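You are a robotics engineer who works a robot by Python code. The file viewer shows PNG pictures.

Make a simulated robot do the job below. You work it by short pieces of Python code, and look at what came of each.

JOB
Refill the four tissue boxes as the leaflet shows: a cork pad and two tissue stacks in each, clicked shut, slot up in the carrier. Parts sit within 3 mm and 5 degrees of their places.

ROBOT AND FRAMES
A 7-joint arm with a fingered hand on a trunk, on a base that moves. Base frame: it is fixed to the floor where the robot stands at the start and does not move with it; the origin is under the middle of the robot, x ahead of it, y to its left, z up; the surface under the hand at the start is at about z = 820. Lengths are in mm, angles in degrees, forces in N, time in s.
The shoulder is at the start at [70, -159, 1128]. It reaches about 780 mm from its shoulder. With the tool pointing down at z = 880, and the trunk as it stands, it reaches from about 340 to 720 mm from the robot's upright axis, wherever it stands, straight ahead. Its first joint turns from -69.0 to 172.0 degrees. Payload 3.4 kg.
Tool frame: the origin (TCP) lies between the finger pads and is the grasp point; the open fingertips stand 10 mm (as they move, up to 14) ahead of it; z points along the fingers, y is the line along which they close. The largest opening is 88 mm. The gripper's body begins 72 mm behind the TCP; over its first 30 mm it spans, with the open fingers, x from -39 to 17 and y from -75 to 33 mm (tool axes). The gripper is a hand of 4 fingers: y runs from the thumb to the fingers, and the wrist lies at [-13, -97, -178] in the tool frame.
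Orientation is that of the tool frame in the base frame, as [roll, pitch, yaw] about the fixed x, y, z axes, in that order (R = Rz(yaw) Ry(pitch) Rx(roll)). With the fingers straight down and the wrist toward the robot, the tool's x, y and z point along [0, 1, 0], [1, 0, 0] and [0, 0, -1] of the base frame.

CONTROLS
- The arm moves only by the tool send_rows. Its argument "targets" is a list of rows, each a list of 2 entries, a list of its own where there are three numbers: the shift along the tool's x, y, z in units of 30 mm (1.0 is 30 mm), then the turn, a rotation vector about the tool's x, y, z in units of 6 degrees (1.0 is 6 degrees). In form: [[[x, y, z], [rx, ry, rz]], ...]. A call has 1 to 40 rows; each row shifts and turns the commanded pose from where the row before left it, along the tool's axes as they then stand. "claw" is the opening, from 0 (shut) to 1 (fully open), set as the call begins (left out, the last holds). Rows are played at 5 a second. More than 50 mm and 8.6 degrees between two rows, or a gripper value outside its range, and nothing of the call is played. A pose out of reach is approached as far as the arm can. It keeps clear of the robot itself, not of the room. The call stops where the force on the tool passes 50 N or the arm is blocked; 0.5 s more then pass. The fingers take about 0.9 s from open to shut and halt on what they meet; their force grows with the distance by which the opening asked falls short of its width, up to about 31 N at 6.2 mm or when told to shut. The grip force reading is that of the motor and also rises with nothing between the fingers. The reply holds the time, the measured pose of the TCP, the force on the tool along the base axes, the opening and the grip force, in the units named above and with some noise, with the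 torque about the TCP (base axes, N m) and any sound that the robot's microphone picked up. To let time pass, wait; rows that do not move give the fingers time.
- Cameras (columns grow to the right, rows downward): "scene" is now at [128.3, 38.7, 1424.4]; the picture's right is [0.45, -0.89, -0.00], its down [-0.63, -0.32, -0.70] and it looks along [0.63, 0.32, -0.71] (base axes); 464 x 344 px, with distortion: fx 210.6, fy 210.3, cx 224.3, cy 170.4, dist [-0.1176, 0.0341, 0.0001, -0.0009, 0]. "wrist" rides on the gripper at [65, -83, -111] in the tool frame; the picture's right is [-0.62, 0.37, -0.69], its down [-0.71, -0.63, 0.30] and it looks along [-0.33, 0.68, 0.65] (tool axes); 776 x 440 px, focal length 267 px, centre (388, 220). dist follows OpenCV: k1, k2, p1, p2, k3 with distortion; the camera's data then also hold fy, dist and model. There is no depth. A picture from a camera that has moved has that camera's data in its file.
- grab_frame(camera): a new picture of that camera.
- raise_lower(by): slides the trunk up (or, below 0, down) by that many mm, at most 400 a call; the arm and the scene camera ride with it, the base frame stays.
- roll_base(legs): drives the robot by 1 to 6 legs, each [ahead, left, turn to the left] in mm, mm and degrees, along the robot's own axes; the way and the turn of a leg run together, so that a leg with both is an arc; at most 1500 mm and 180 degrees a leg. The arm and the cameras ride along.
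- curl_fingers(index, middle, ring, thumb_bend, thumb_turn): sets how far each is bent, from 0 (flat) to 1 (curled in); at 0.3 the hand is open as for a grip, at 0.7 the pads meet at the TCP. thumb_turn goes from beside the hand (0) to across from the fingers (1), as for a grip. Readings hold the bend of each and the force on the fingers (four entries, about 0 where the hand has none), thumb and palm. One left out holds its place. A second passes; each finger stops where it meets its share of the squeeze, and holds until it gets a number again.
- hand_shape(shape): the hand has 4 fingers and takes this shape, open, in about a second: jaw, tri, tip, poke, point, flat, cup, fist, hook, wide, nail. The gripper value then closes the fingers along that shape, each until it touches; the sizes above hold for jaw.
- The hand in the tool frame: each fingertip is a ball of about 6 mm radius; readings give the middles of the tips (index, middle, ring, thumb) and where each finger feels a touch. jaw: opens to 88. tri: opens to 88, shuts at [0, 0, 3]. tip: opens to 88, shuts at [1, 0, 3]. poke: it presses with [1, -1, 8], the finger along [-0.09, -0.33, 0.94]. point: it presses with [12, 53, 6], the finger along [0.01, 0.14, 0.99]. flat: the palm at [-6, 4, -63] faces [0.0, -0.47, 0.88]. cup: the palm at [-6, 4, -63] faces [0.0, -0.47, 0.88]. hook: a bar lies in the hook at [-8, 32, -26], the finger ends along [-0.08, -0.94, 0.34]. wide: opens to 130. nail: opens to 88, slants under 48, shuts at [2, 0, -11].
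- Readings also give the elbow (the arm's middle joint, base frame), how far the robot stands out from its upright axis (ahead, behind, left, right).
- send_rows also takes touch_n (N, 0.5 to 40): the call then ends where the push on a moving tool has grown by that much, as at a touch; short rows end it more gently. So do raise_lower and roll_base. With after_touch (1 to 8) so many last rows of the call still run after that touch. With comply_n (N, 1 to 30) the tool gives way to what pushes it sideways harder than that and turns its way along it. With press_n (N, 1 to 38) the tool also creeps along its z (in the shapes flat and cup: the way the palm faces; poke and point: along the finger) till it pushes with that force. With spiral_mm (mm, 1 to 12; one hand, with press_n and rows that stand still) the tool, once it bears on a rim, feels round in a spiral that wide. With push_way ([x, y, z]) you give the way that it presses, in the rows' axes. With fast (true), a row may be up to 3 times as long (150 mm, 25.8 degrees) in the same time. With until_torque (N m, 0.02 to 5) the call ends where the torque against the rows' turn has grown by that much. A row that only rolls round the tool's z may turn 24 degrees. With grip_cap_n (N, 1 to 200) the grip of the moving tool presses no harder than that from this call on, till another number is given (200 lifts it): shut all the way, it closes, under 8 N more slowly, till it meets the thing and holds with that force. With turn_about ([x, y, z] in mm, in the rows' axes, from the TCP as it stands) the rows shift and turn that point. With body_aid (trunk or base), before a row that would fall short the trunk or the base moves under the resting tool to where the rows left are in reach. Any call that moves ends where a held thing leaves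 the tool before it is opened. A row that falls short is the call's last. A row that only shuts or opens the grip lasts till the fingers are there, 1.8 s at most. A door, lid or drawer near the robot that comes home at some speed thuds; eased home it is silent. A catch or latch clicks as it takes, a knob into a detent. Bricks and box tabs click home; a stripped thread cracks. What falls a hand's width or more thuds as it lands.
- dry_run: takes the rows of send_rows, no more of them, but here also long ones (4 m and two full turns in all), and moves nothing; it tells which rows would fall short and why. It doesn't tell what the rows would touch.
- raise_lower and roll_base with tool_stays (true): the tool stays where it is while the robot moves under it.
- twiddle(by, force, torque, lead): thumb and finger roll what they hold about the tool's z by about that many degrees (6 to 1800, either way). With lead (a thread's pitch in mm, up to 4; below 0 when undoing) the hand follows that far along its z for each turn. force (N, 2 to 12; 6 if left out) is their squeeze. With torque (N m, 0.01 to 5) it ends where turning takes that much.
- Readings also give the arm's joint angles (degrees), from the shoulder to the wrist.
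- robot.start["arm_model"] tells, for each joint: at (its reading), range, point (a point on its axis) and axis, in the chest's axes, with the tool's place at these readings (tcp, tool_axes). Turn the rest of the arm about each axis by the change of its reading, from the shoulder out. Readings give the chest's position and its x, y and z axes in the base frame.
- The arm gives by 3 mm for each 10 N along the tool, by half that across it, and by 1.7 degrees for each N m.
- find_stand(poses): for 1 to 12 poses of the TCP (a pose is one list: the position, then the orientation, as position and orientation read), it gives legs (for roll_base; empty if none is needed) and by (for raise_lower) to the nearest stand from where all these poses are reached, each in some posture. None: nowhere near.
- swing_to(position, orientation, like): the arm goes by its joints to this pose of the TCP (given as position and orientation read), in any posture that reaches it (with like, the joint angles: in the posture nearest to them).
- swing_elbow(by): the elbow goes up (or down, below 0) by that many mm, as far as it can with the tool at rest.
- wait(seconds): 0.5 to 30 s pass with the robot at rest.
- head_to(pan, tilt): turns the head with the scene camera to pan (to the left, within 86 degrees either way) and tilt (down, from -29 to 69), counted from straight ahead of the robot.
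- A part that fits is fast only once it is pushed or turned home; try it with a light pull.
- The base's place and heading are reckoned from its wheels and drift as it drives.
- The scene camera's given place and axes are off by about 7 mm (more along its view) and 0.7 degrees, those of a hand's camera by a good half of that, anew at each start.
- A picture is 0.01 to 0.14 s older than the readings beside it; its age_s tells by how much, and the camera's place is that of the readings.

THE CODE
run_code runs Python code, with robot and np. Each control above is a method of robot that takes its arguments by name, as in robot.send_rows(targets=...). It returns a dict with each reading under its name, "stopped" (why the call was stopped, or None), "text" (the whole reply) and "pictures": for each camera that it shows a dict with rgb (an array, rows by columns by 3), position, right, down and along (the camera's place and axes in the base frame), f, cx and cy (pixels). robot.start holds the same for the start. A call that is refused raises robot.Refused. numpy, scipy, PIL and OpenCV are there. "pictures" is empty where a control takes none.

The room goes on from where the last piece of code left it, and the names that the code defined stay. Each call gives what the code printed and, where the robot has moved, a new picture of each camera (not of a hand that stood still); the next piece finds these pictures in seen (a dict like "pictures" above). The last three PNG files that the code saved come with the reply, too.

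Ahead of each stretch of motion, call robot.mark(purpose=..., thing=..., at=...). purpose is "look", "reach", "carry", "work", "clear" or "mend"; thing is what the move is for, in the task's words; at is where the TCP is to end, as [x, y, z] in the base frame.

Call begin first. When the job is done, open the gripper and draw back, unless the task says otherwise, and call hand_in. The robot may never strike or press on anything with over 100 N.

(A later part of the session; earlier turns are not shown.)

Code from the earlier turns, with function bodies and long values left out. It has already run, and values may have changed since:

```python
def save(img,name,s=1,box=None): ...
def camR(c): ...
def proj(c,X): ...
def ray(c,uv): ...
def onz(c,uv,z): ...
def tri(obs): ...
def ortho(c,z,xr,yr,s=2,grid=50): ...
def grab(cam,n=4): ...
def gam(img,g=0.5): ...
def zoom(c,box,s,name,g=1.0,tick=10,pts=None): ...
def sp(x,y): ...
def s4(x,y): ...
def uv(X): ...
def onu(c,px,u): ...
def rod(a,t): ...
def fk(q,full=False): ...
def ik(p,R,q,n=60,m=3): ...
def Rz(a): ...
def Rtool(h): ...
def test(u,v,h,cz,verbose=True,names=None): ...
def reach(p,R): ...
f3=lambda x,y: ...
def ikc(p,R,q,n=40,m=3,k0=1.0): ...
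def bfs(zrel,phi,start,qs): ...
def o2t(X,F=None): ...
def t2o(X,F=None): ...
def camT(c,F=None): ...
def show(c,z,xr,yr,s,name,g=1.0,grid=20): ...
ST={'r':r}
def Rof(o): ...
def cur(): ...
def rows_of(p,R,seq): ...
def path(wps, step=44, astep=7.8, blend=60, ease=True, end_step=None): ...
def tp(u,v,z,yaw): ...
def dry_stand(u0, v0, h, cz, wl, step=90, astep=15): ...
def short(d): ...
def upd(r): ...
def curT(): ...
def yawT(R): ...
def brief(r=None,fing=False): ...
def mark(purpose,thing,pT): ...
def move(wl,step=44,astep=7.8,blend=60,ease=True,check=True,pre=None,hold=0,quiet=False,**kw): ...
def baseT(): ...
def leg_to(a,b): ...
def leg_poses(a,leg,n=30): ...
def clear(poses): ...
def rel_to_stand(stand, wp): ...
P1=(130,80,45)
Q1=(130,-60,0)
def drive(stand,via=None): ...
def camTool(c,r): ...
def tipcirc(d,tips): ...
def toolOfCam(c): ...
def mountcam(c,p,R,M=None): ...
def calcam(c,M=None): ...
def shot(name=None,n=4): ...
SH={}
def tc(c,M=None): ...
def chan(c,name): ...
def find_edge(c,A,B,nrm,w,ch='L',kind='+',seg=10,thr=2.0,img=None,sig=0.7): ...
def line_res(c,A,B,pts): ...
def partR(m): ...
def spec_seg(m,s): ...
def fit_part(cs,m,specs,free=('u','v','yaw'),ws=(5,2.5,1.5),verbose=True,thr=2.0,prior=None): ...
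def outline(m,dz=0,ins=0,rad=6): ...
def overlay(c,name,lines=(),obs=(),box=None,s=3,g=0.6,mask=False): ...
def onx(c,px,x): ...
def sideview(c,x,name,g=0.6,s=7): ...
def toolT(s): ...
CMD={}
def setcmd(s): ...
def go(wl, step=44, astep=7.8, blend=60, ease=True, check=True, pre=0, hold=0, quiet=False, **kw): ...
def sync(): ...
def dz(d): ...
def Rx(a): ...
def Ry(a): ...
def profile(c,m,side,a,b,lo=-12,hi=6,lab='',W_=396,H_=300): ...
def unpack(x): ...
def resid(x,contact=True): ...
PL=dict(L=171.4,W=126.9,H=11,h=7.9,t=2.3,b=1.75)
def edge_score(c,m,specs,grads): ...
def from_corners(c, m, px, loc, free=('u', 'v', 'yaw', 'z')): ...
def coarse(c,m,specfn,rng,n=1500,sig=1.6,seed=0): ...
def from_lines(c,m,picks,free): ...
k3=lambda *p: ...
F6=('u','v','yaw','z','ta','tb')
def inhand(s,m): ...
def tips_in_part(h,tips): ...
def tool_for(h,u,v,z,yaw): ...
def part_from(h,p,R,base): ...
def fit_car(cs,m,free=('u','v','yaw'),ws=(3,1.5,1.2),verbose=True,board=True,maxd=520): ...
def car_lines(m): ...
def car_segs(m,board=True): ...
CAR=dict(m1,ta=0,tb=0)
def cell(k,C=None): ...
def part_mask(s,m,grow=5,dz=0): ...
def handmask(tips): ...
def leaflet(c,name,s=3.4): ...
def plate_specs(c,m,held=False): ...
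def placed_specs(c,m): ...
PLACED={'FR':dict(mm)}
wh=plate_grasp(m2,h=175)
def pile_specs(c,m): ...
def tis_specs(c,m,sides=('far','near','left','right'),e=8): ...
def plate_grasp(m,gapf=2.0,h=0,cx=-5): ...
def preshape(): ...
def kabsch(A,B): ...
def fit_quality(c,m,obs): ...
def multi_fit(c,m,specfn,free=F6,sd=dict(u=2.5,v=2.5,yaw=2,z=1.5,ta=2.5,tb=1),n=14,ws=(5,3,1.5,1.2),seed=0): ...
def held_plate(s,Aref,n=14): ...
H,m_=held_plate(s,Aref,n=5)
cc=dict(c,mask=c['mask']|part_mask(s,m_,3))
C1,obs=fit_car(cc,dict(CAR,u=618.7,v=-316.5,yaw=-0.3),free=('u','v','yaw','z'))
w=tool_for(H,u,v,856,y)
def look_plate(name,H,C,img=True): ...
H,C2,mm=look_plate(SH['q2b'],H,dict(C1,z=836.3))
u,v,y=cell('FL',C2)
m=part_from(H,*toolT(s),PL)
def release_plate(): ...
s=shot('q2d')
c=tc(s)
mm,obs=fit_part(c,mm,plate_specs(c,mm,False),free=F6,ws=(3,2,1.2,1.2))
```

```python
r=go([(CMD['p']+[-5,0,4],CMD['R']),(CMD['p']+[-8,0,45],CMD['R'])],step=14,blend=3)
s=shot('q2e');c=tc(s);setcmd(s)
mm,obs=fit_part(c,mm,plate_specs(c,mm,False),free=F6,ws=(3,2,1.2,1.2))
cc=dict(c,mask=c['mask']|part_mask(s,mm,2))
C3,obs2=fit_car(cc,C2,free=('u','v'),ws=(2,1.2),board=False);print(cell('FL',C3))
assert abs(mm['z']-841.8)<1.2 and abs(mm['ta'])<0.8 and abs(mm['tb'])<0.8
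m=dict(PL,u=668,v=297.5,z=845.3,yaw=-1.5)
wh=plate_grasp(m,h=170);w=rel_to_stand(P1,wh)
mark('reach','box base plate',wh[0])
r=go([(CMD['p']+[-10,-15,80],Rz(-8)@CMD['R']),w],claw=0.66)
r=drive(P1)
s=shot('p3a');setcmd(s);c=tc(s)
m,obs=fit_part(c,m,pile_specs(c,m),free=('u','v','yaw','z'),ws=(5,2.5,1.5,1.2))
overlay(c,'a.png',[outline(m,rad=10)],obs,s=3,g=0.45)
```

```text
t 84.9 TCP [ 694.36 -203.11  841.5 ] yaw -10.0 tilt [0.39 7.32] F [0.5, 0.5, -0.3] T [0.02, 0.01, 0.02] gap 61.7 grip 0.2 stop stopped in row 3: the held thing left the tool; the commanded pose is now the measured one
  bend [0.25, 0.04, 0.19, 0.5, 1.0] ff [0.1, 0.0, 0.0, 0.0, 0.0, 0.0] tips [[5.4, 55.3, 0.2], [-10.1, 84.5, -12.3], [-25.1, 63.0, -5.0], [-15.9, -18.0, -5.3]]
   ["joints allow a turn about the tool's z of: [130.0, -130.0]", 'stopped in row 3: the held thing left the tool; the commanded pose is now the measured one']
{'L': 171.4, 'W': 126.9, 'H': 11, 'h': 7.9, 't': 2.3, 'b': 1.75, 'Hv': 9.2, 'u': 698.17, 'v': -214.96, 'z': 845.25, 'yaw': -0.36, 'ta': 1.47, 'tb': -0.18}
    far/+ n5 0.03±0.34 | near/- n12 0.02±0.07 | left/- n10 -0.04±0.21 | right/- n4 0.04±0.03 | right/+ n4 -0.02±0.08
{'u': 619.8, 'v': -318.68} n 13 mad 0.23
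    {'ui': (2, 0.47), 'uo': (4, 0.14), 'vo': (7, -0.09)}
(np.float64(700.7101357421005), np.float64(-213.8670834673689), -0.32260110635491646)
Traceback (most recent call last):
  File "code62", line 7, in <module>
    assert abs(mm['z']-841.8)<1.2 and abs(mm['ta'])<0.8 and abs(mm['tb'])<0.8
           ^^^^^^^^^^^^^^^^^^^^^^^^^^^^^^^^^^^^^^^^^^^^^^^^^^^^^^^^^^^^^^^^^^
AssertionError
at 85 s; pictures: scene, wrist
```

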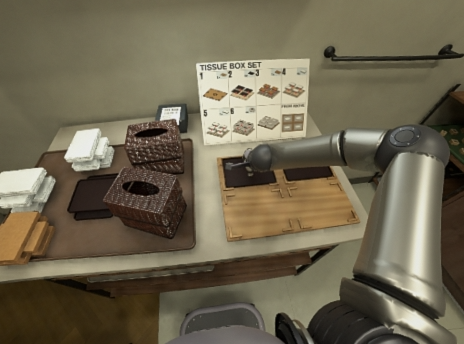

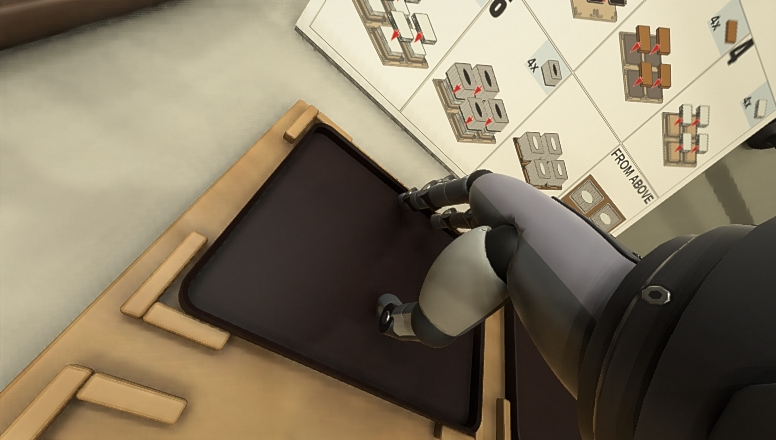

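```python
m0=dict(PL,u=699.5,v=-214,z=842,yaw=-0.35,ta=0,tb=0)
mm,obs=multi_fit(c,m0,placed_specs,n=6,sd=dict(u=1,v=1,yaw=0.5,z=1,ta=0.5,tb=0.5),ws=(2.5,1.5,1.2))
overlay(c,'a.png',[outline(mm,rad=10)],obs,s=3,g=0.5)
show(c,836.5,(600,780),(-320,-100),5,'b.png',0.6,10)
```

```text
{'L': 171.4, 'W': 126.9, 'H': 11, 'h': 7.9, 't': 2.3, 'b': 1.75, 'Hv': 9.2, 'u': 698.44, 'v': -214.76, 'z': 843.14, 'yaw': -0.63, 'ta': -0.01, 'tb': 0.13}
    far/- n6 0.08±0.01 | far/+ n5 -0.11±0.02 | near/- n12 -0.00±0.03 | left/- n10 -0.57±0.38 | right/- n4 -0.12±0.02 | right/+ n4 -0.04±0.06 | left/+ n6 0.27±0.03 | right/+ n5 0.16±0.06 | near/+ n10 0.02±0.04
   inliers 57
at 85 s; pictures: a.png, b.png
```

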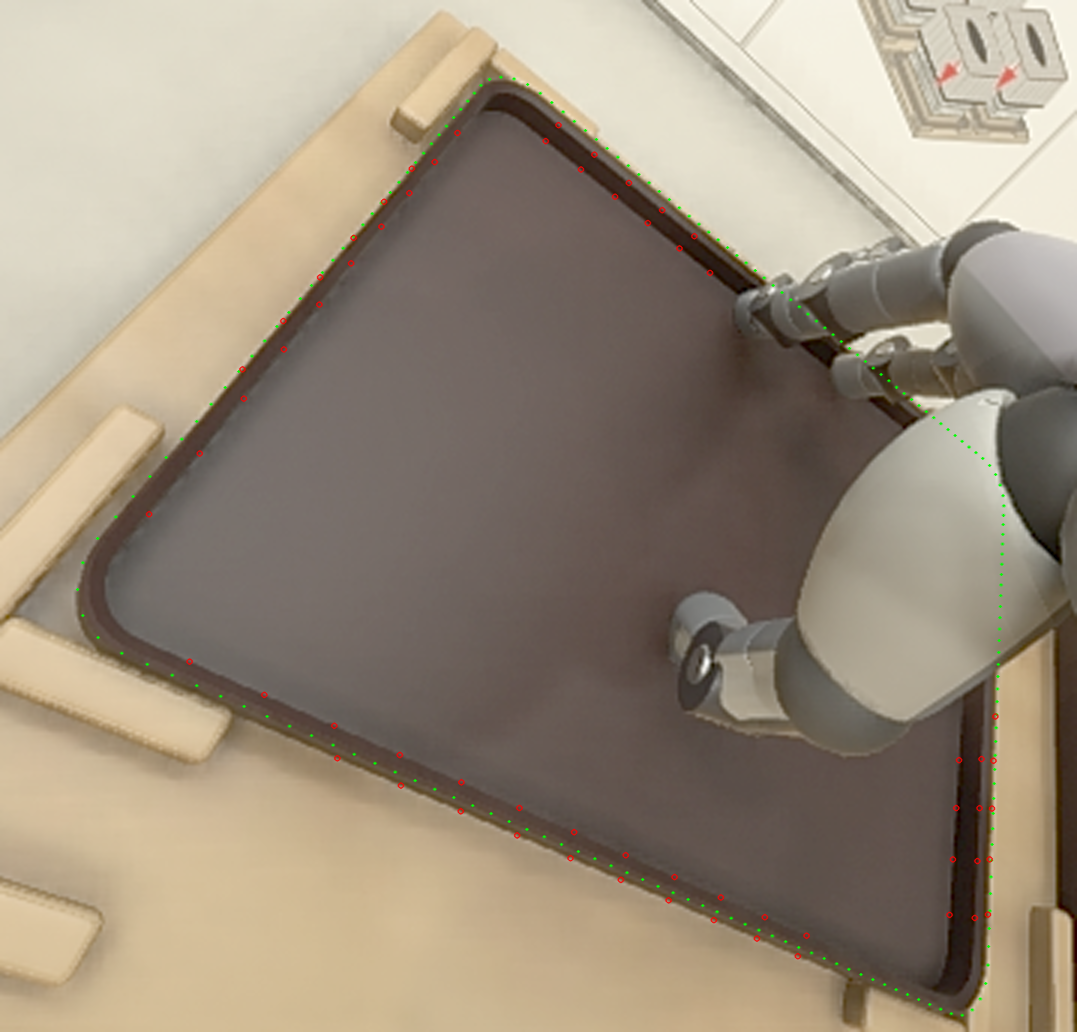

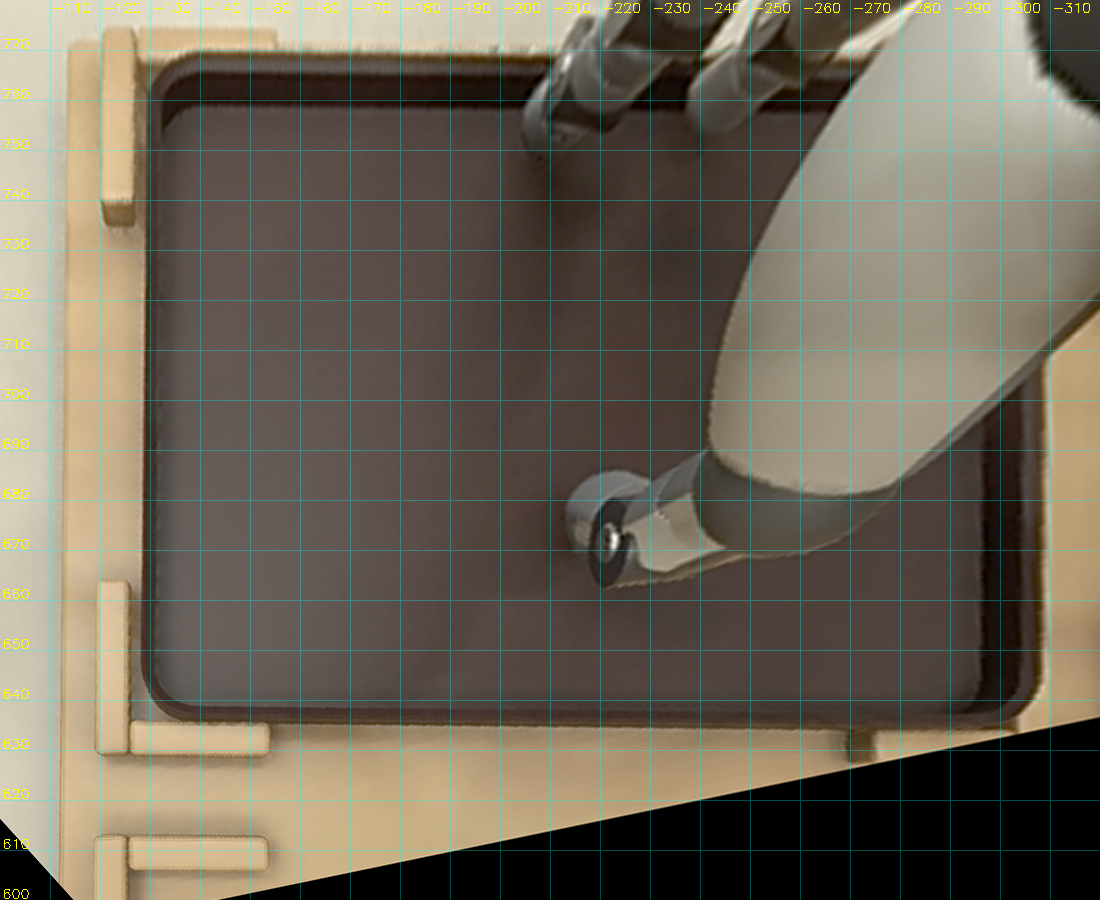

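```python
PLACED['FL']=dict(mm)
sync()
m=dict(PL,u=668,v=297.5,z=845.3,yaw=-1.5)
wh=plate_grasp(m,h=170);w=rel_to_stand(P1,wh)
mark('clear','box base plate',CMD['p']+[0,0,35])
r=go([dz(35)],step=20)
mark('reach','box base plate',wh[0])
r=go([(CMD['p']+[-10,-15,80],Rz(-8)@CMD['R']),w],claw=0.66)
r=drive(P1)
s=shot('p3a');setcmd(s);c=tc(s)
m,obs=fit_part(c,m,pile_specs(c,m),free=('u','v','yaw','z'),ws=(5,2.5,1.5,1.2))
overlay(c,'a.png',[outline(m,rad=10)],obs,s=3,g=0.45)
```

```text
t 86.1 TCP [ 694.49 -202.63  876.6 ] yaw -10.0 tilt [0.88 7.24] F [0.7, 0.1, 0.3] T [0.01, 0.0, -0.03] gap 62.1 grip 0.1 stop None
  bend [0.24, 0.04, 0.19, 0.5, 1.0] ff [0.1, 0.0, 0.1, 0.0, 0.0, 0.1] tips [[4.2, 55.5, -0.5], [-10.1, 84.5, -12.3], [-25.1, 63.0, -5.0], [-15.9, -18.0, -5.3]]
   ["joints allow a turn about the tool's z of: [140.0, -30.0]"]
t 87.9 TCP [ 661.95 -270.47 1010.7 ] yaw -46.6 tilt [-0.01  4.24] F [-0.6, 0.1, -0.6] T [0.0, 0.01, 0.01] gap 85.7 grip 0.1 stop None
  bend [0.33, 0.31, 0.31, 0.31, 0.97] ff [0.0, 0.0, 0.0, 0.1, 0.0, 0.0] tips [[4.3, 44.0, 3.9], [-9.8, 49.2, 2.8], [-22.9, 48.9, 0.1], [0.1, -49.0, 1.5]]
   ["joints allow a turn about the tool's z of: [130.0, -70.0]"]
base [132.34  76.11  44.4 ] stop None
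t 90.5 TCP [ 660.39  293.62 1009.9 ] yaw -2.7 tilt [-2.95  2.95] F [0.0, -1.0, 0.1] T [-0.02, 0.0, -0.01] gap 85.7 grip 0.1 stop None
{'L': 171.4, 'W': 126.9, 'H': 11, 'h': 7.9, 't': 2.3, 'b': 1.75, 'Hv': 9.2, 'u': 669.27, 'v': 295.15, 'z': 846.43, 'yaw': -1.64}
    far/- n15 0.09±0.03 | far/+ n13 -0.12±0.05 | near/- n15 -0.00±0.05 | left/- n10 -0.01±0.07 | right/- n1 0.08±0.00 | right/+ n1 -0.01±0.00
at 90 s; pictures: scene, wrist, a.png
```

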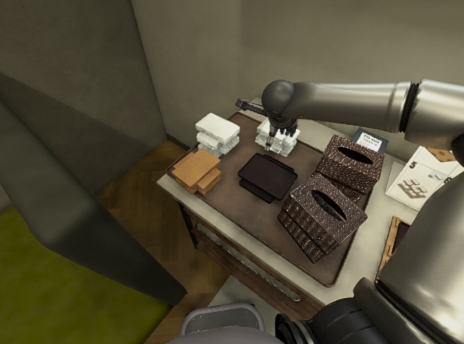

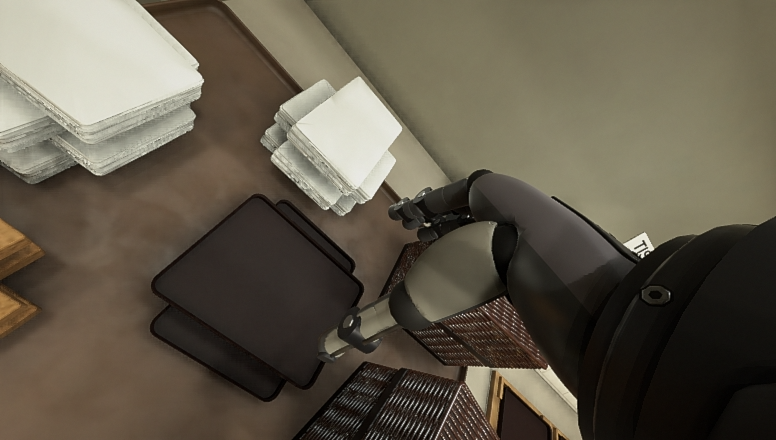

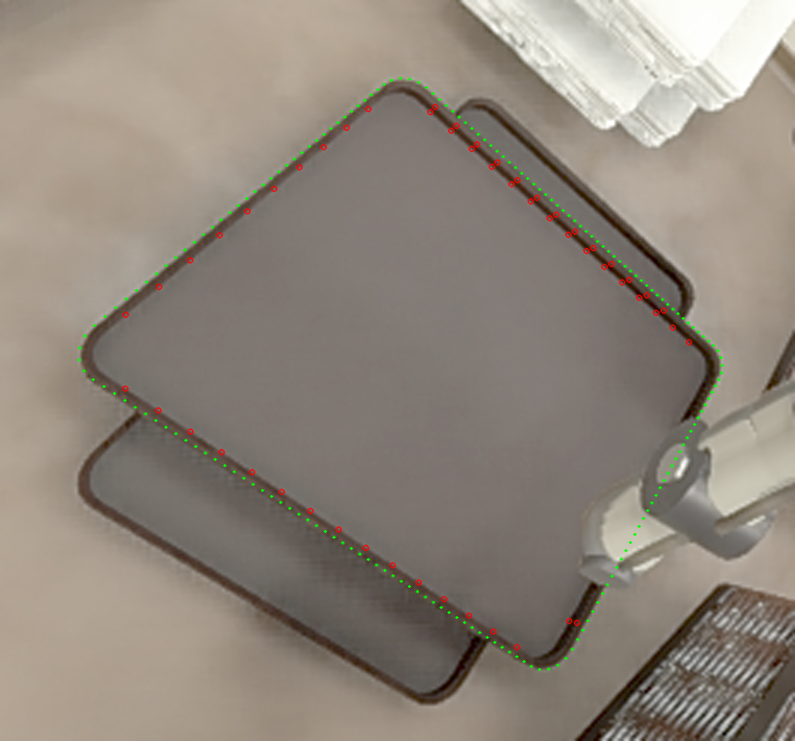

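```python
mark('reach','box base plate',plate_grasp(m)[0])
preshape()
r=go([plate_grasp(m,h=15,cx=-3)],step=36,hold=1)
s=shot('p3b');setcmd(s);c=tc(s)
m,obs=fit_part(c,m,pile_specs(c,m),free=('u','v','yaw','z'),ws=(2.5,1.5,1.2))
w=plate_grasp(m,gapf=2.2,h=-0.6,cx=-3)
print('planned',tips_in_part((w[1].T@(np.array([m['u'],m['v'],m['z']])-w[0]),w[1].T@partR(m)),r['fingertips']))
```

```text
tips [[6.1, 62.1, -4.0], [-9.1, 82.8, -10.0], [-25.5, 62.7, -5.1], [0.1, -43.2, 2.9]]
t 93.3 TCP [658.92 296.53 858.2 ] yaw -2.4 tilt [-3.59  2.45] F [-0.1, 0.0, -0.4] T [0.0, 0.02, -0.01] gap 90.2 grip 0.1 stop None
  bend [0.2, 0.04, 0.19, 0.33, 1.0] ff [0.1, 0.1, 0.0, 0.0, 0.0, 0.2] tips [[6.4, 60.9, -4.0], [-9.3, 84.0, -12.0], [-25.5, 62.7, -5.1], [-0.4, -42.2, 3.6]]
   ["joints allow a turn about the tool's z of: [300.0, -210.0]"]
{'L': 171.4, 'W': 126.9, 'H': 11, 'h': 7.9, 't': 2.3, 'b': 1.75, 'Hv': 9.2, 'u': 668.81, 'v': 294.98, 'z': 846.33, 'yaw': -1.71}
    far/- n7 0.04±0.05 | far/+ n6 -0.09±0.02 | near/- n14 -0.02±0.10 | left/- n10 0.01±0.08 | right/- n3 -0.03±0.02 | right/+ n3 0.08±0.04
planned [[ 51.56   8.44  -2.33]
 [ 74.84  -7.9    3.57]
 [ 52.93 -23.49  -2.77]
 [-51.91   3.3   -4.07]]
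at 93 s; pictures: scene, wrist
```

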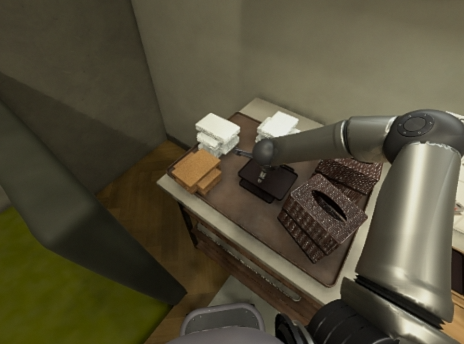

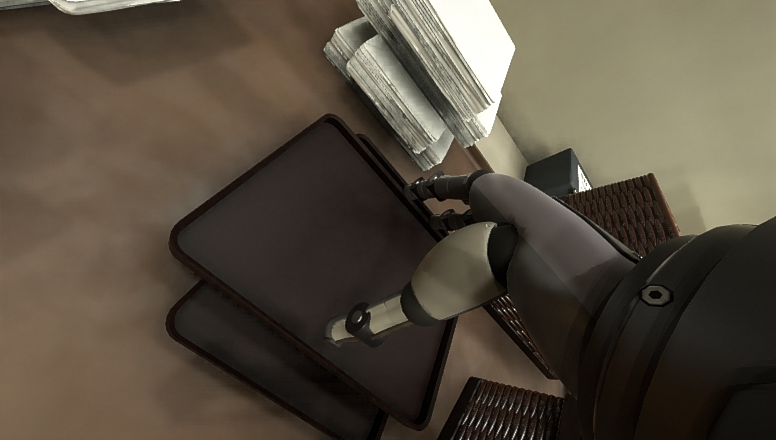

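```python
def take_plate(m,name):
    r=go([plate_grasp(m,gapf=2.0,h=8,cx=-3),plate_grasp(m,gapf=2.0,h=-0.6,cx=-3)],step=5,blend=3,hold=1)
    r=upd(robot.curl_fingers(thumb_bend=0.25));brief(r,True)
    s=shot(name+'c');c=tc(s)
    m1_,obs=multi_fit(c,dict(m,ta=0,tb=0),pile_specs,n=4,sd=dict(u=2,v=2,yaw=1,z=0.5,ta=0.5,tb=0.5))
    A=tips_in_part(inhand(s,m1_),r['fingertips'])[[0,2,3]];print(A.ravel())
    assert r['finger forces'][4]>2.5 and A[:,2].max()<0.6
    mark('carry','box base plate',CMD['p']+[0,0,24])
    r=go([dz(24)],step=7,hold=2)
    s=shot(name+'d');setcmd(s)
    return held_plate(s,A,n=8)
H,m_=take_plate(m,'p3')
```

```text
t 95.1 TCP [661.39 296.46 842.6 ] yaw -2.8 tilt [-3.06  2.75] F [0.1, -0.3, 0.2] T [0.0, 0.01, 0.01] gap 91.8 grip 0.1 stop None
  bend [0.2, 0.04, 0.19, 0.33, 1.0] ff [0.1, 0.0, 0.0, 0.0, 0.0, 0.0] tips [[6.4, 60.9, -4.0], [-9.3, 84.0, -12.0], [-25.5, 62.7, -5.1], [2.8, -44.0, 1.2]]
   ["joints allow a turn about the tool's z of: [310.0, -210.0]"]
t 96.4 TCP [660.85 296.4  843.1 ] yaw -2.8 tilt [-3.16  2.76] F [-0.3, -0.1, 1.3] T [0.01, 0.1, -0.02] gap 95.2 grip 6.1 stop None
  bend [0.19, 0.04, 0.19, 0.34, 0.95] ff [3.0, 0.0, 4.1, 0.0, 6.5, 0.1] tips [[6.4, 60.9, -4.0], [-9.3, 84.0, -12.0], [-24.2, 64.0, -5.4], [4.5, -46.6, 2.6]]
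   ['mean force: [0.18, 0.06, 0.38]', 'touch: [[3.0, 69.0, -1.9], -, [-22.9, 68.0, -4.7], [7.4, -53.7, 6.9]]']
{'L': 171.4, 'W': 126.9, 'H': 11, 'h': 7.9, 't': 2.3, 'b': 1.75, 'Hv': 9.2, 'u': 666.88, 'v': 297.16, 'z': 847.56, 'yaw': -2.96, 'ta': -0.23, 'tb': 0.6}
    far/- n6 0.09±0.10 | far/+ n5 -0.19±0.07 | near/- n10 -0.01±0.10 | left/- n10 -0.10±0.25 | right/+ n4 0.13±0.26
   inliers 35
[ 53.66   6.95  -2.66  56.84 -23.67  -3.01 -54.03   5.08  -4.19]
t 98.0 TCP [660.15 296.49 867.3 ] yaw -2.8 tilt [-3.06  2.75] F [0.3, 1.3, -0.8] T [0.0, 0.01, 0.0] gap 95.2 grip 6.3 stop None
  bend [0.18, 0.04, 0.19, 0.34, 0.94] ff [2.8, 0.1, 3.6, 0.1, 6.2, 0.0] tips [[6.6, 62.3, -4.1], [-9.3, 84.0, -12.0], [-24.2, 64.1, -5.9], [6.3, -47.3, 2.1]]
   ['mean force: [-0.22, 0.25, -0.25]', 'touch: [[3.5, 68.6, -3.3], -, [-22.8, 69.1, -5.4], [9.2, -53.2, 6.4]]', "joints allow a turn about the tool's z of: [300.0, -210.0]"]
{'L': 171.4, 'W': 126.9, 'H': 11, 'h': 7.9, 't': 2.3, 'b': 1.75, 'Hv': 9.2, 'u': 668.78, 'v': 297.23, 'z': 870.13, 'yaw': -3.31, 'ta': 0.46, 'tb': -0.92}
    far/- n6 0.09±0.02 | far/+ n6 -0.07±0.01 | near/- n10 -0.01±0.02 | left/- n10 -0.01±0.06 | right/- n3 -0.07±0.03 | right/+ n4 0.05±0.07
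   inliers 39
[ 0.32  8.6  -2.43]  [ 53.63   6.75  -2.05  55.78 -24.08  -1.61 -56.12   5.58  -0.16]
at 98 s; pictures: scene, wrist, a.png
```

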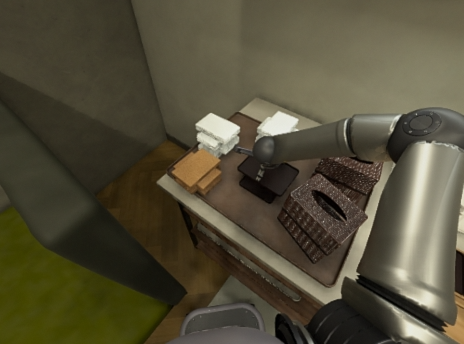

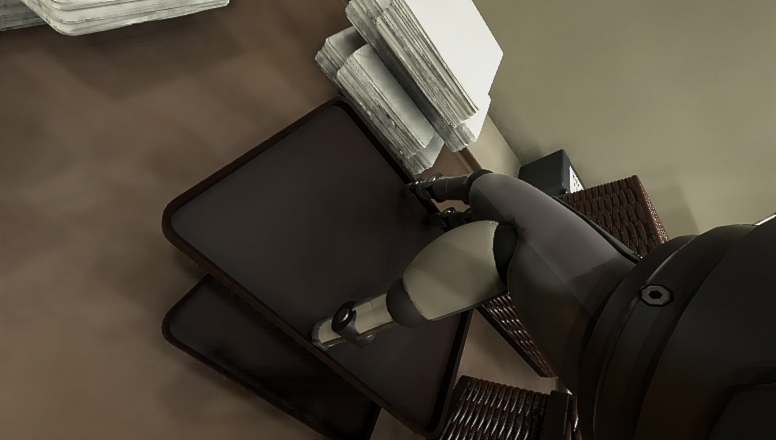

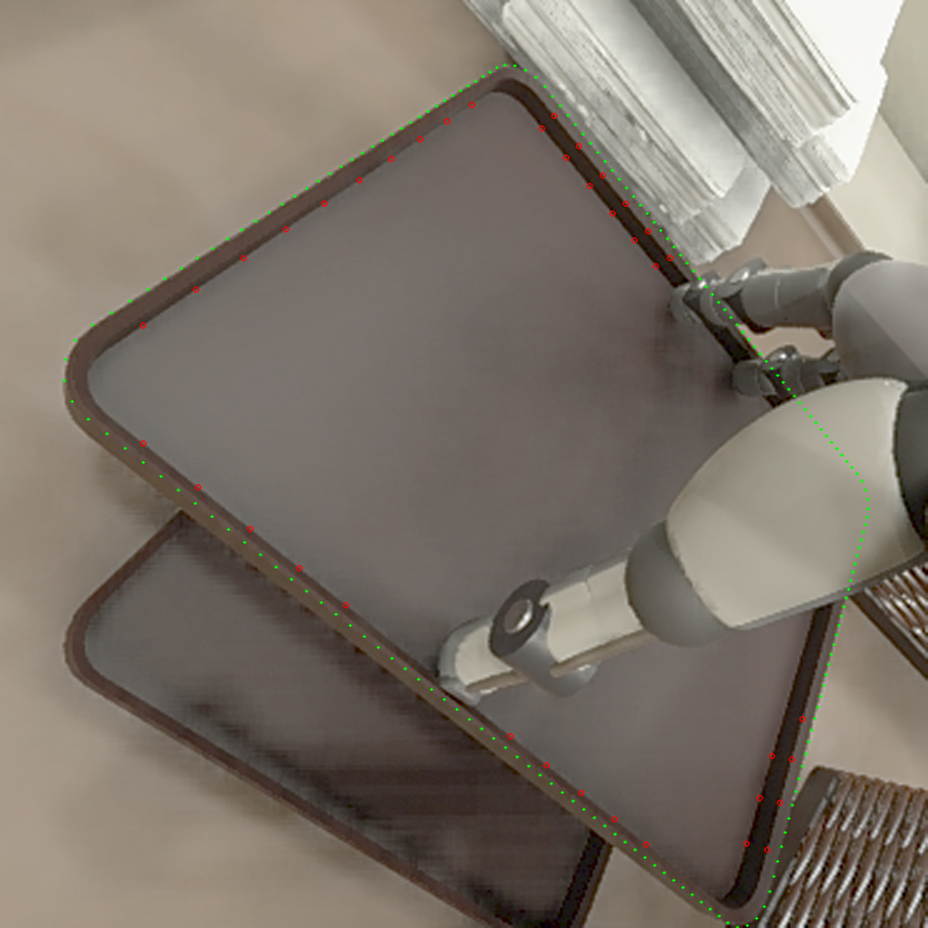

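```python
def carry_plate(H,hov,mids,name):
    Aref=tips_in_part(H,np.array(ST['r']['fingertips'])[[0,2,3]])
    wq=tool_for(H,hov[0],hov[1],1012,0);w=rel_to_stand(Q1,wq);print(w[0],yawT(w[1]))
    mark('carry','box base plate',wq[0])
    r=go([tool_for(H,*q) for q in mids]+[w],step=32,astep=7.5,blend=40)
    assert r['finger forces'][4]>2.5
    r=drive(Q1);print(r['finger forces'],r['fingertips'])
    s=shot(name);setcmd(s);H,m_=held_plate(s,Aref,n=4);c=tc(s)
    cc=dict(c,mask=c['mask']|part_mask(s,m_,3))
    C1,obs=fit_car(cc,dict(CAR,u=619,v=-317.5,yaw=-0.3),free=('u','v','yaw','z'),ws=(4,2,1.5,1.2),board=False)
    overlay(cc,'b.png',car_lines(C1),obs,box=(0,0,520,440),s=2.5,g=1)
    return H,C1
H,C1=carry_plate(H,(575,-390),[(668,297,950,0),(665,270,1012,12)],'q3a')
```

```text
[ 675.24  145.31 1010.2 ] 44.980406956236706
t 100.7 TCP [ 675.44  145.62 1009.  ] yaw 45.0 tilt [-4.31 -1.48] F [-0.1, 0.3, -0.7] T [0.02, 0.01, -0.01] gap 95.3 grip 6.4 stop None
  bend [0.18, 0.04, 0.18, 0.34, 0.95] ff [2.8, 0.1, 3.6, 0.1, 6.2, 0.0] tips [[6.6, 62.3, -4.1], [-9.3, 84.0, -12.0], [-24.2, 64.1, -5.9], [6.3, -47.3, 2.1]]
   ['touch: [[2.6, 69.0, -3.5], -, [-23.3, 69.1, -6.4], [9.3, -53.3, 7.4]]', "joints allow a turn about the tool's z of: [300.0, -10.0]"]
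base [129.46 -56.18   0.9 ] stop None
t 103.2 TCP [ 570.05 -383.94 1008.7 ] yaw 1.5 tilt [-4.14  2.  ] F [0.0, 0.0, -0.4] T [0.0, 0.05, -0.02] gap 95.4 grip 6.1 stop None
   ['touch: [[2.8, 68.7, -3.1], -, [-23.7, 69.4, -5.5], [8.0, -52.6, 7.0]]']
[2.7, 0.0, 3.4, 0.0, 6.0, 0.0] [[6.6, 62.3, -4.1], [-9.3, 84.0, -12.0], [-24.2, 64.1, -5.9], [6.3, -47.3, 2.1]]
{'L': 171.4, 'W': 126.9, 'H': 11, 'h': 7.9, 't': 2.3, 'b': 1.75, 'Hv': 9.2, 'u': 577.1, 'v': -383.75, 'z': 1011.68, 'yaw': 0.91, 'ta': -0.1, 'tb': 0.07}
    far/- n6 0.07±0.02 | far/+ n6 -0.09±0.02 | near/- n11 0.01±0.05 | left/- n10 -0.02±0.08 | right/- n4 -0.08±0.01 | right/+ n4 0.09±0.01
   inliers 41
[ 0.19  8.66 -2.63]  [ 53.57   6.8   -2.07  55.67 -24.03  -1.59 -56.19   5.82  -0.54]
{'u': 617.24, 'v': -318.24, 'yaw': -0.57, 'z': 836.3} n 42 mad 0.11
    {'ui': (10, -0.06), 'uo': (8, -0.13), 'vi': (10, -0.1), 'vo': (14, -0.0)}
at 103 s; pictures: scene, wrist, a.png, b.png
```

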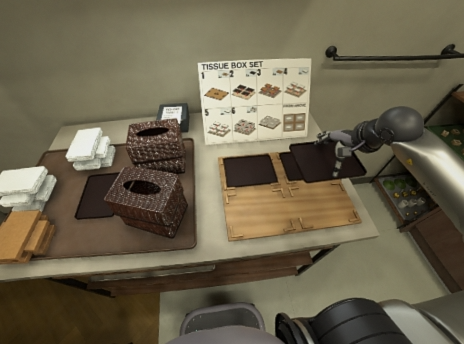

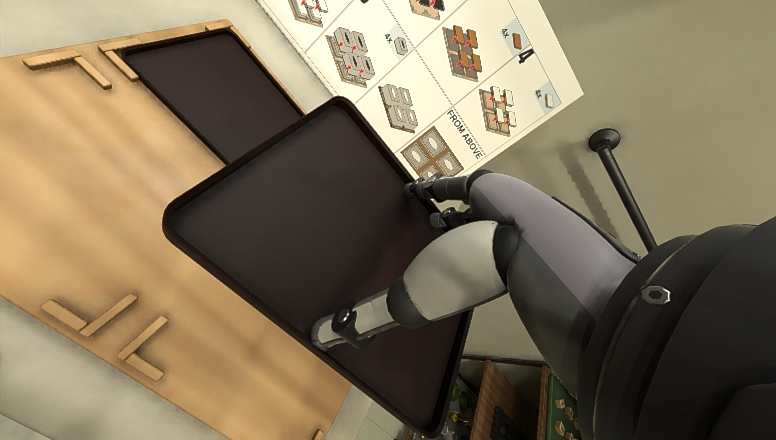

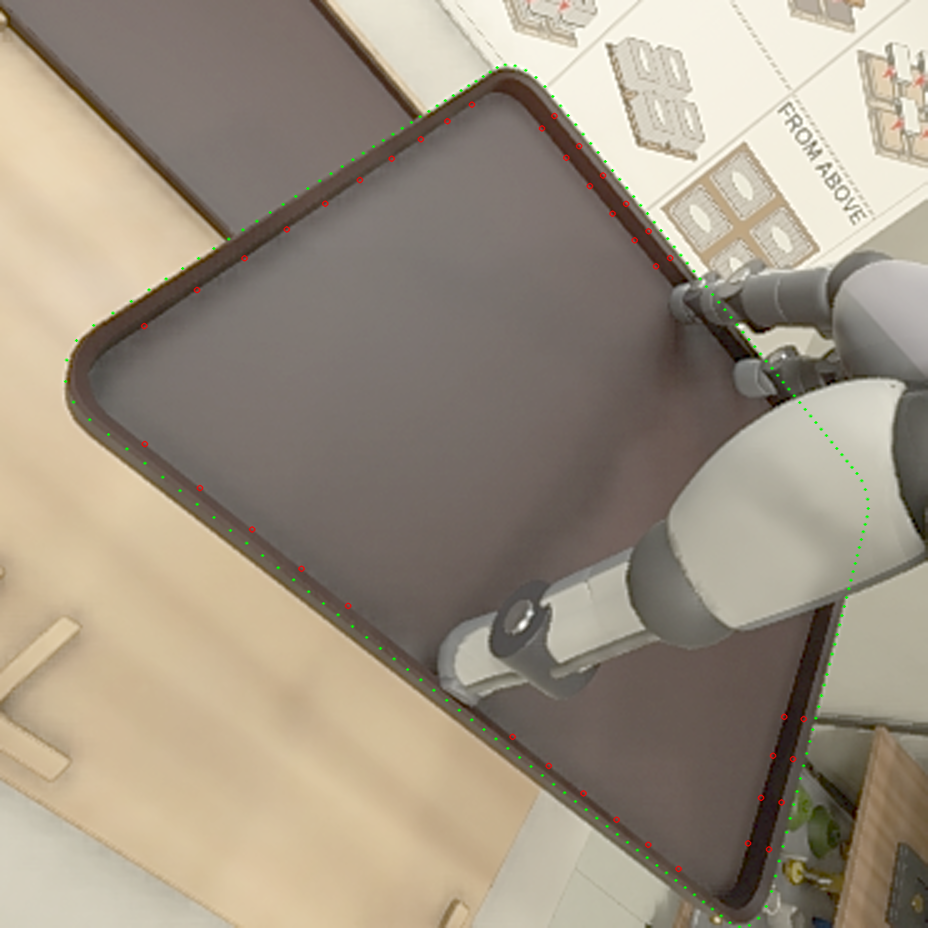

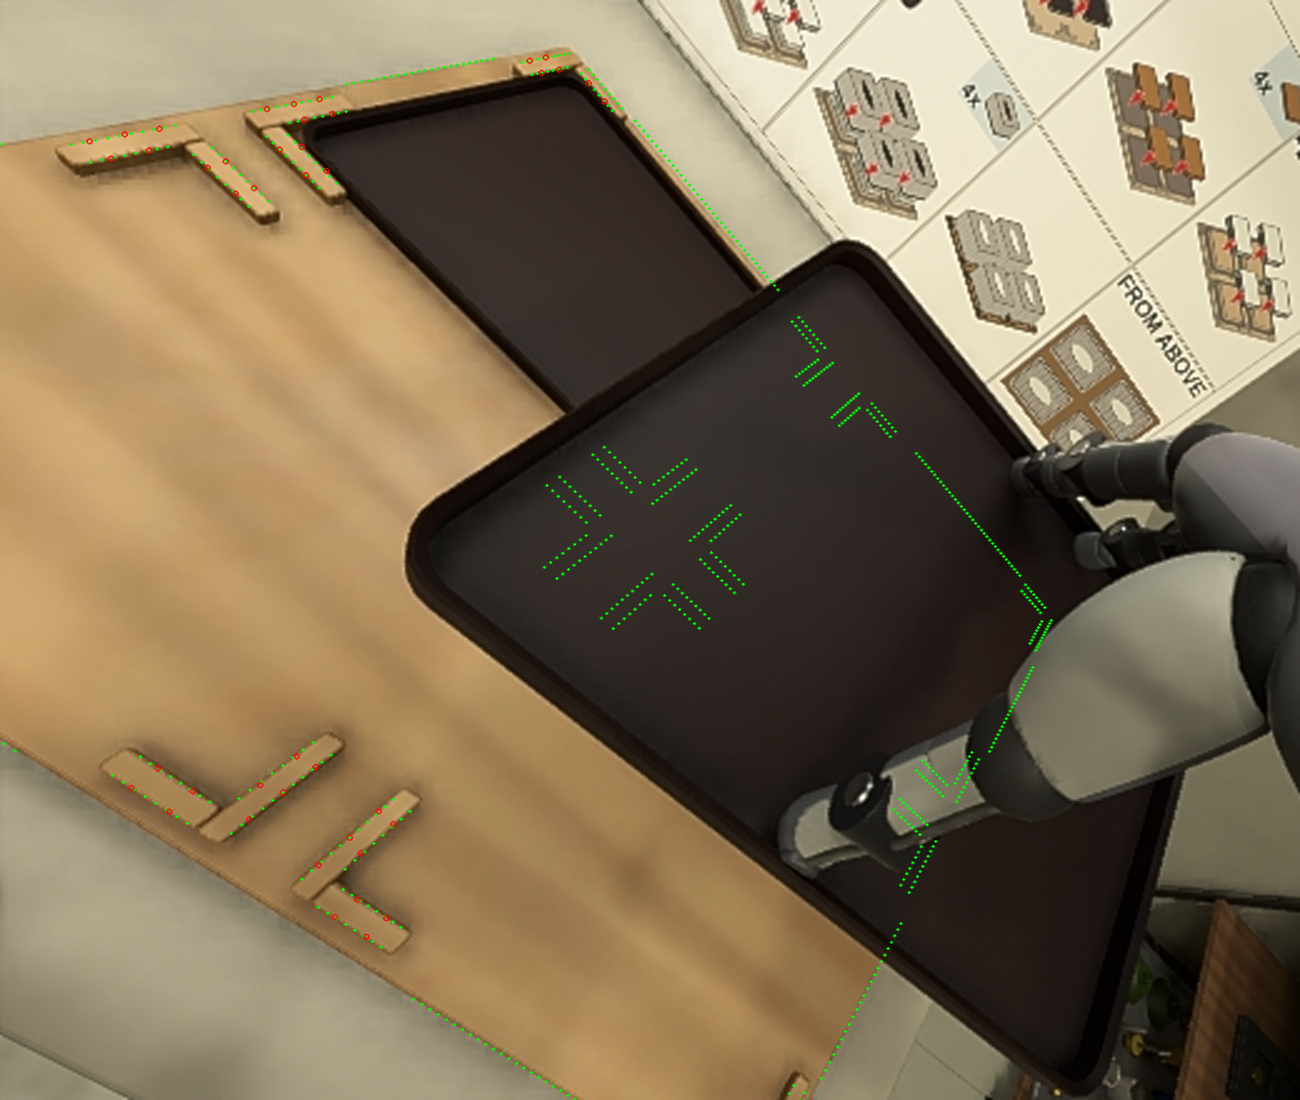

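```python
def set_plate(H,C1,k,name):
    u,v,y=cell(k,C1)
    w=tool_for(H,u,v,855,y);mark('carry','box base plate',w[0]-[0,0,13])
    r=go([tool_for(H,u,v,900,y),w],step=30,blend=40,hold=1)
    H,C2,mm=look_plate(name+'b',H,dict(C1,z=836.3))
    u,v,y=cell(k,C2);print('cell',u,v,y)
    assert abs(u-mm['u'])<3 and abs(v-mm['v'])<3
    r=go([tool_for(H,u,v,849,y),tool_for(H,u,v,841.8,y)],step=4,blend=2,hold=1)
    s=shot(name+'c');c=tc(s);m=part_from(H,*toolT(s),PL)
    mm,obs=fit_part(c,m,plate_specs(c,m,False),free=F6,ws=(3,2,1.2,1.2))
    show(c,836.5,(int(u)-90,int(u)+85),(int(v)-105,int(v)+115),5,'b.png',0.6,10)
    return mm,C2
mm,C2=set_plate(H,C1,'NR','q3')
```

```text
t 106.0 TCP [ 528.04 -425.06  853.5 ] yaw 0.2 tilt [-4.    2.29] F [0.4, 0.2, -0.3] T [-0.02, 0.01, -0.02] gap 95.5 grip 6.2 stop None
  bend [0.18, 0.04, 0.18, 0.34, 0.95] ff [2.8, 0.0, 3.4, 0.1, 6.1, 0.0] tips [[6.6, 62.3, -4.1], [-9.3, 84.0, -12.0], [-24.2, 64.1, -5.9], [6.3, -47.3, 2.1]]
   ['touch: [[2.9, 70.6, -2.9], -, [-22.6, 69.6, -6.6], [8.5, -53.2, 7.4]]', "joints allow a turn about the tool's z of: [60.0, 0.0]"]
{'L': 171.4, 'W': 126.9, 'H': 11, 'h': 7.9, 't': 2.3, 'b': 1.75, 'Hv': 9.2, 'u': 535.74, 'v': -423.06, 'z': 855.11, 'yaw': -0.22, 'ta': 0.07, 'tb': 0.04}
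    far/- n6 0.07±0.02 | far/+ n6 -0.07±0.02 | near/- n11 -0.00±0.04 | left/- n10 -0.01±0.07 | right/- n4 -0.05±0.02 | right/+ n4 0.05±0.02
{'u': 617.02, 'v': -317.84} n 40 mad 0.29
    {'ui': (2, -0.33), 'uo': (6, 0.35), 'vi': (12, -0.3), 'vo': (20, 0.1)}
cell 535.6682700697419 -422.31159928547976 -0.5671863559023447
t 107.9 TCP [ 530.03 -422.4   841.8 ] yaw -0.8 tilt [-3.46  2.25] F [3.1, 4.1, 2.3] T [0.0, -0.15, -0.17] gap 95.6 grip 8.6 stop None
  bend [0.23, 0.04, 0.22, 0.33, 1.0] ff [1.7, 0.0, 6.1, 0.1, 9.7, 0.0] tips [[5.5, 59.5, -2.7], [-9.3, 84.0, -12.0], [-25.2, 58.3, -2.8], [-3.7, -51.2, -0.5]]
   ['touch: [[5.6, 65.4, -3.0], -, [-23.4, 63.9, -3.5], [-0.8, -57.7, 2.8]]', "joints allow a turn about the tool's z of: [50.0, 0.0]"]
{'L': 171.4, 'W': 126.9, 'H': 11, 'h': 7.9, 't': 2.3, 'b': 1.75, 'Hv': 9.2, 'u': 530.17, 'v': -422.67, 'z': 843.13, 'yaw': -1.16, 'ta': -0.35, 'tb': -3.66}
    far/+ n5 0.05±0.07 | near/- n9 0.10±0.78 | left/- n10 0.02±0.23 | right/- n3 -0.02±0.64 | right/+ n2 -0.35±0.57
at 108 s; pictures: scene, wrist, a.png, b.png
```

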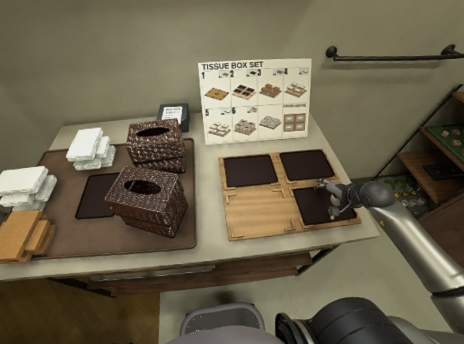

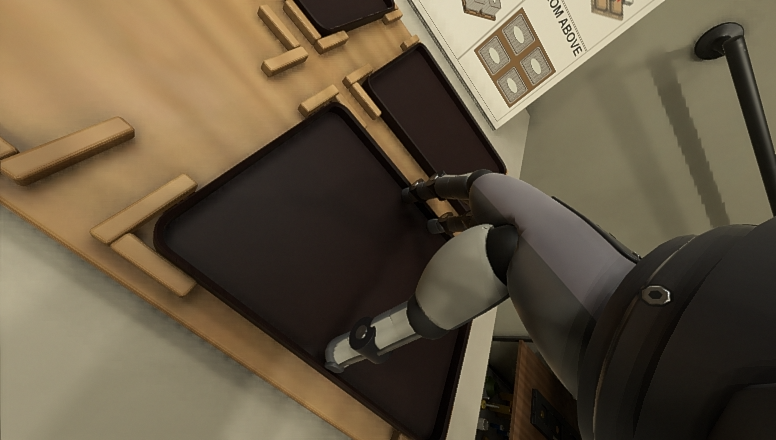

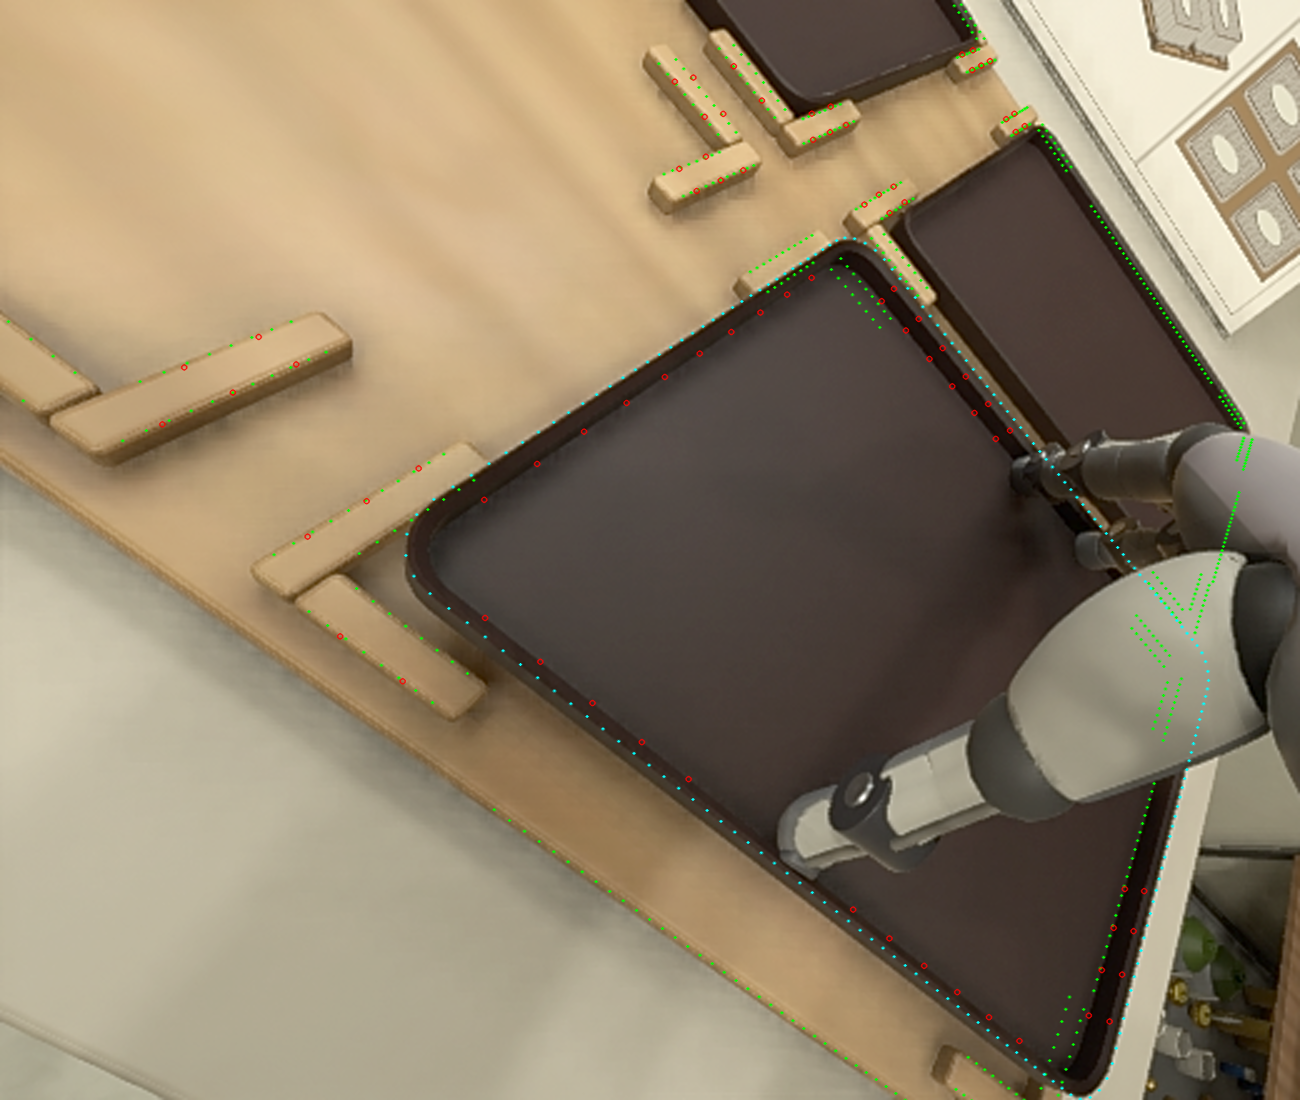

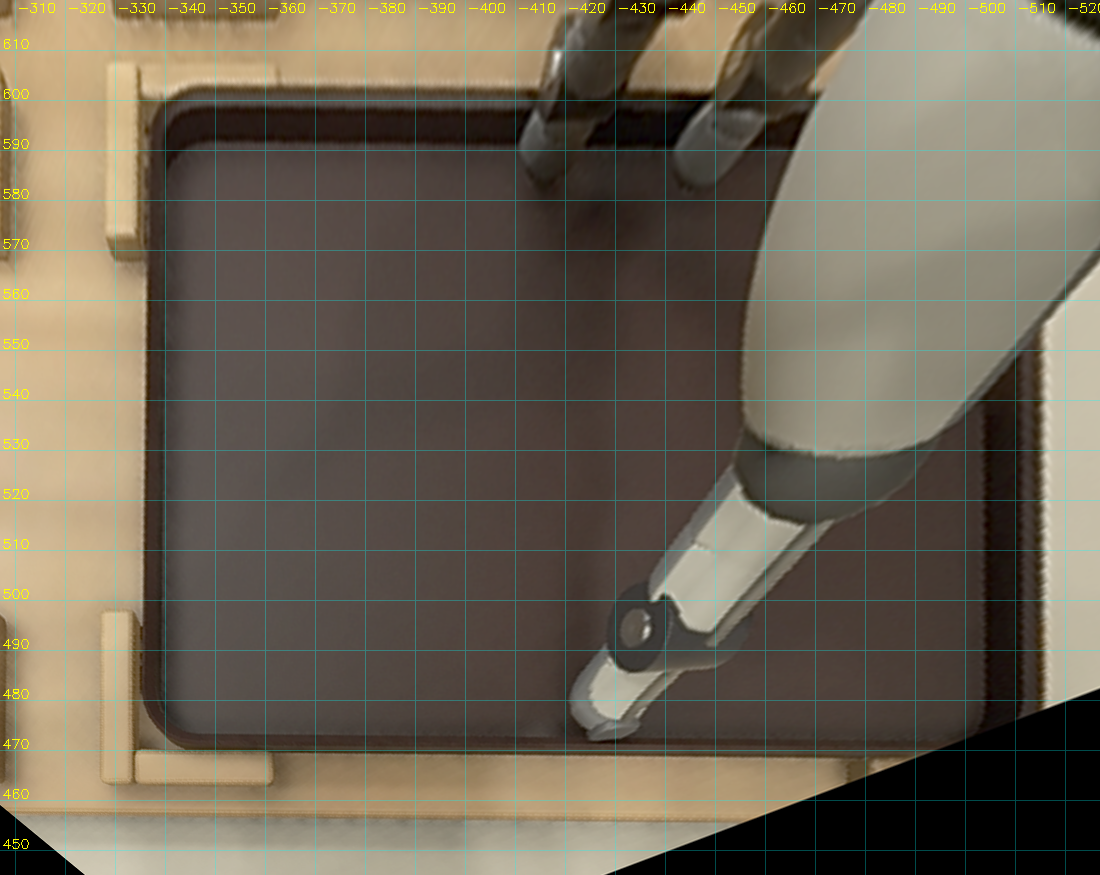

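```python
s=SH['q3c'];c=tc(s)
m0=dict(PL,u=533.5,v=-422.5,z=842,yaw=-0.6,ta=0,tb=0)
mm,obs=multi_fit(c,m0,placed_specs,n=8,sd=dict(u=1,v=1,yaw=0.5,z=1,ta=0.5,tb=0.5),ws=(2.5,1.5,1.2))
cc=dict(c,mask=c['mask']|part_mask(s,mm,2))
C3,obs2=fit_car(cc,C2,free=('u','v','yaw'),ws=(2,1.2),board=False);print(cell('NR',C3))
overlay(c,'a.png',[outline(mm,rad=10)],obs,s=3,g=0.5)
```

```text
{'L': 171.4, 'W': 126.9, 'H': 11, 'h': 7.9, 't': 2.3, 'b': 1.75, 'Hv': 9.2, 'u': 532.91, 'v': -422.69, 'z': 842.41, 'yaw': -0.56, 'ta': -0.07, 'tb': 0.61}
    far/- n6 0.07±0.06 | far/+ n5 -0.07±0.02 | near/- n10 -0.02±0.05 | left/- n10 0.04±0.08 | right/- n4 -0.16±0.03 | right/+ n4 -0.01±0.02 | left/+ n6 -0.10±0.02 | right/+ n5 0.09±0.10 | near/+ n9 0.01±0.03
   inliers 59
{'u': 615.98, 'v': -317.55, 'yaw': -0.46} n 49 mad 0.33
    {'ui': (6, 0.78), 'uo': (8, 0.31), 'vi': (12, -0.25), 'vo': (23, 0.21)}
(np.float64(534.831622941082), np.float64(-422.1740099612114), -0.4550492660199273)
at 108 s; pictures: a.png
```

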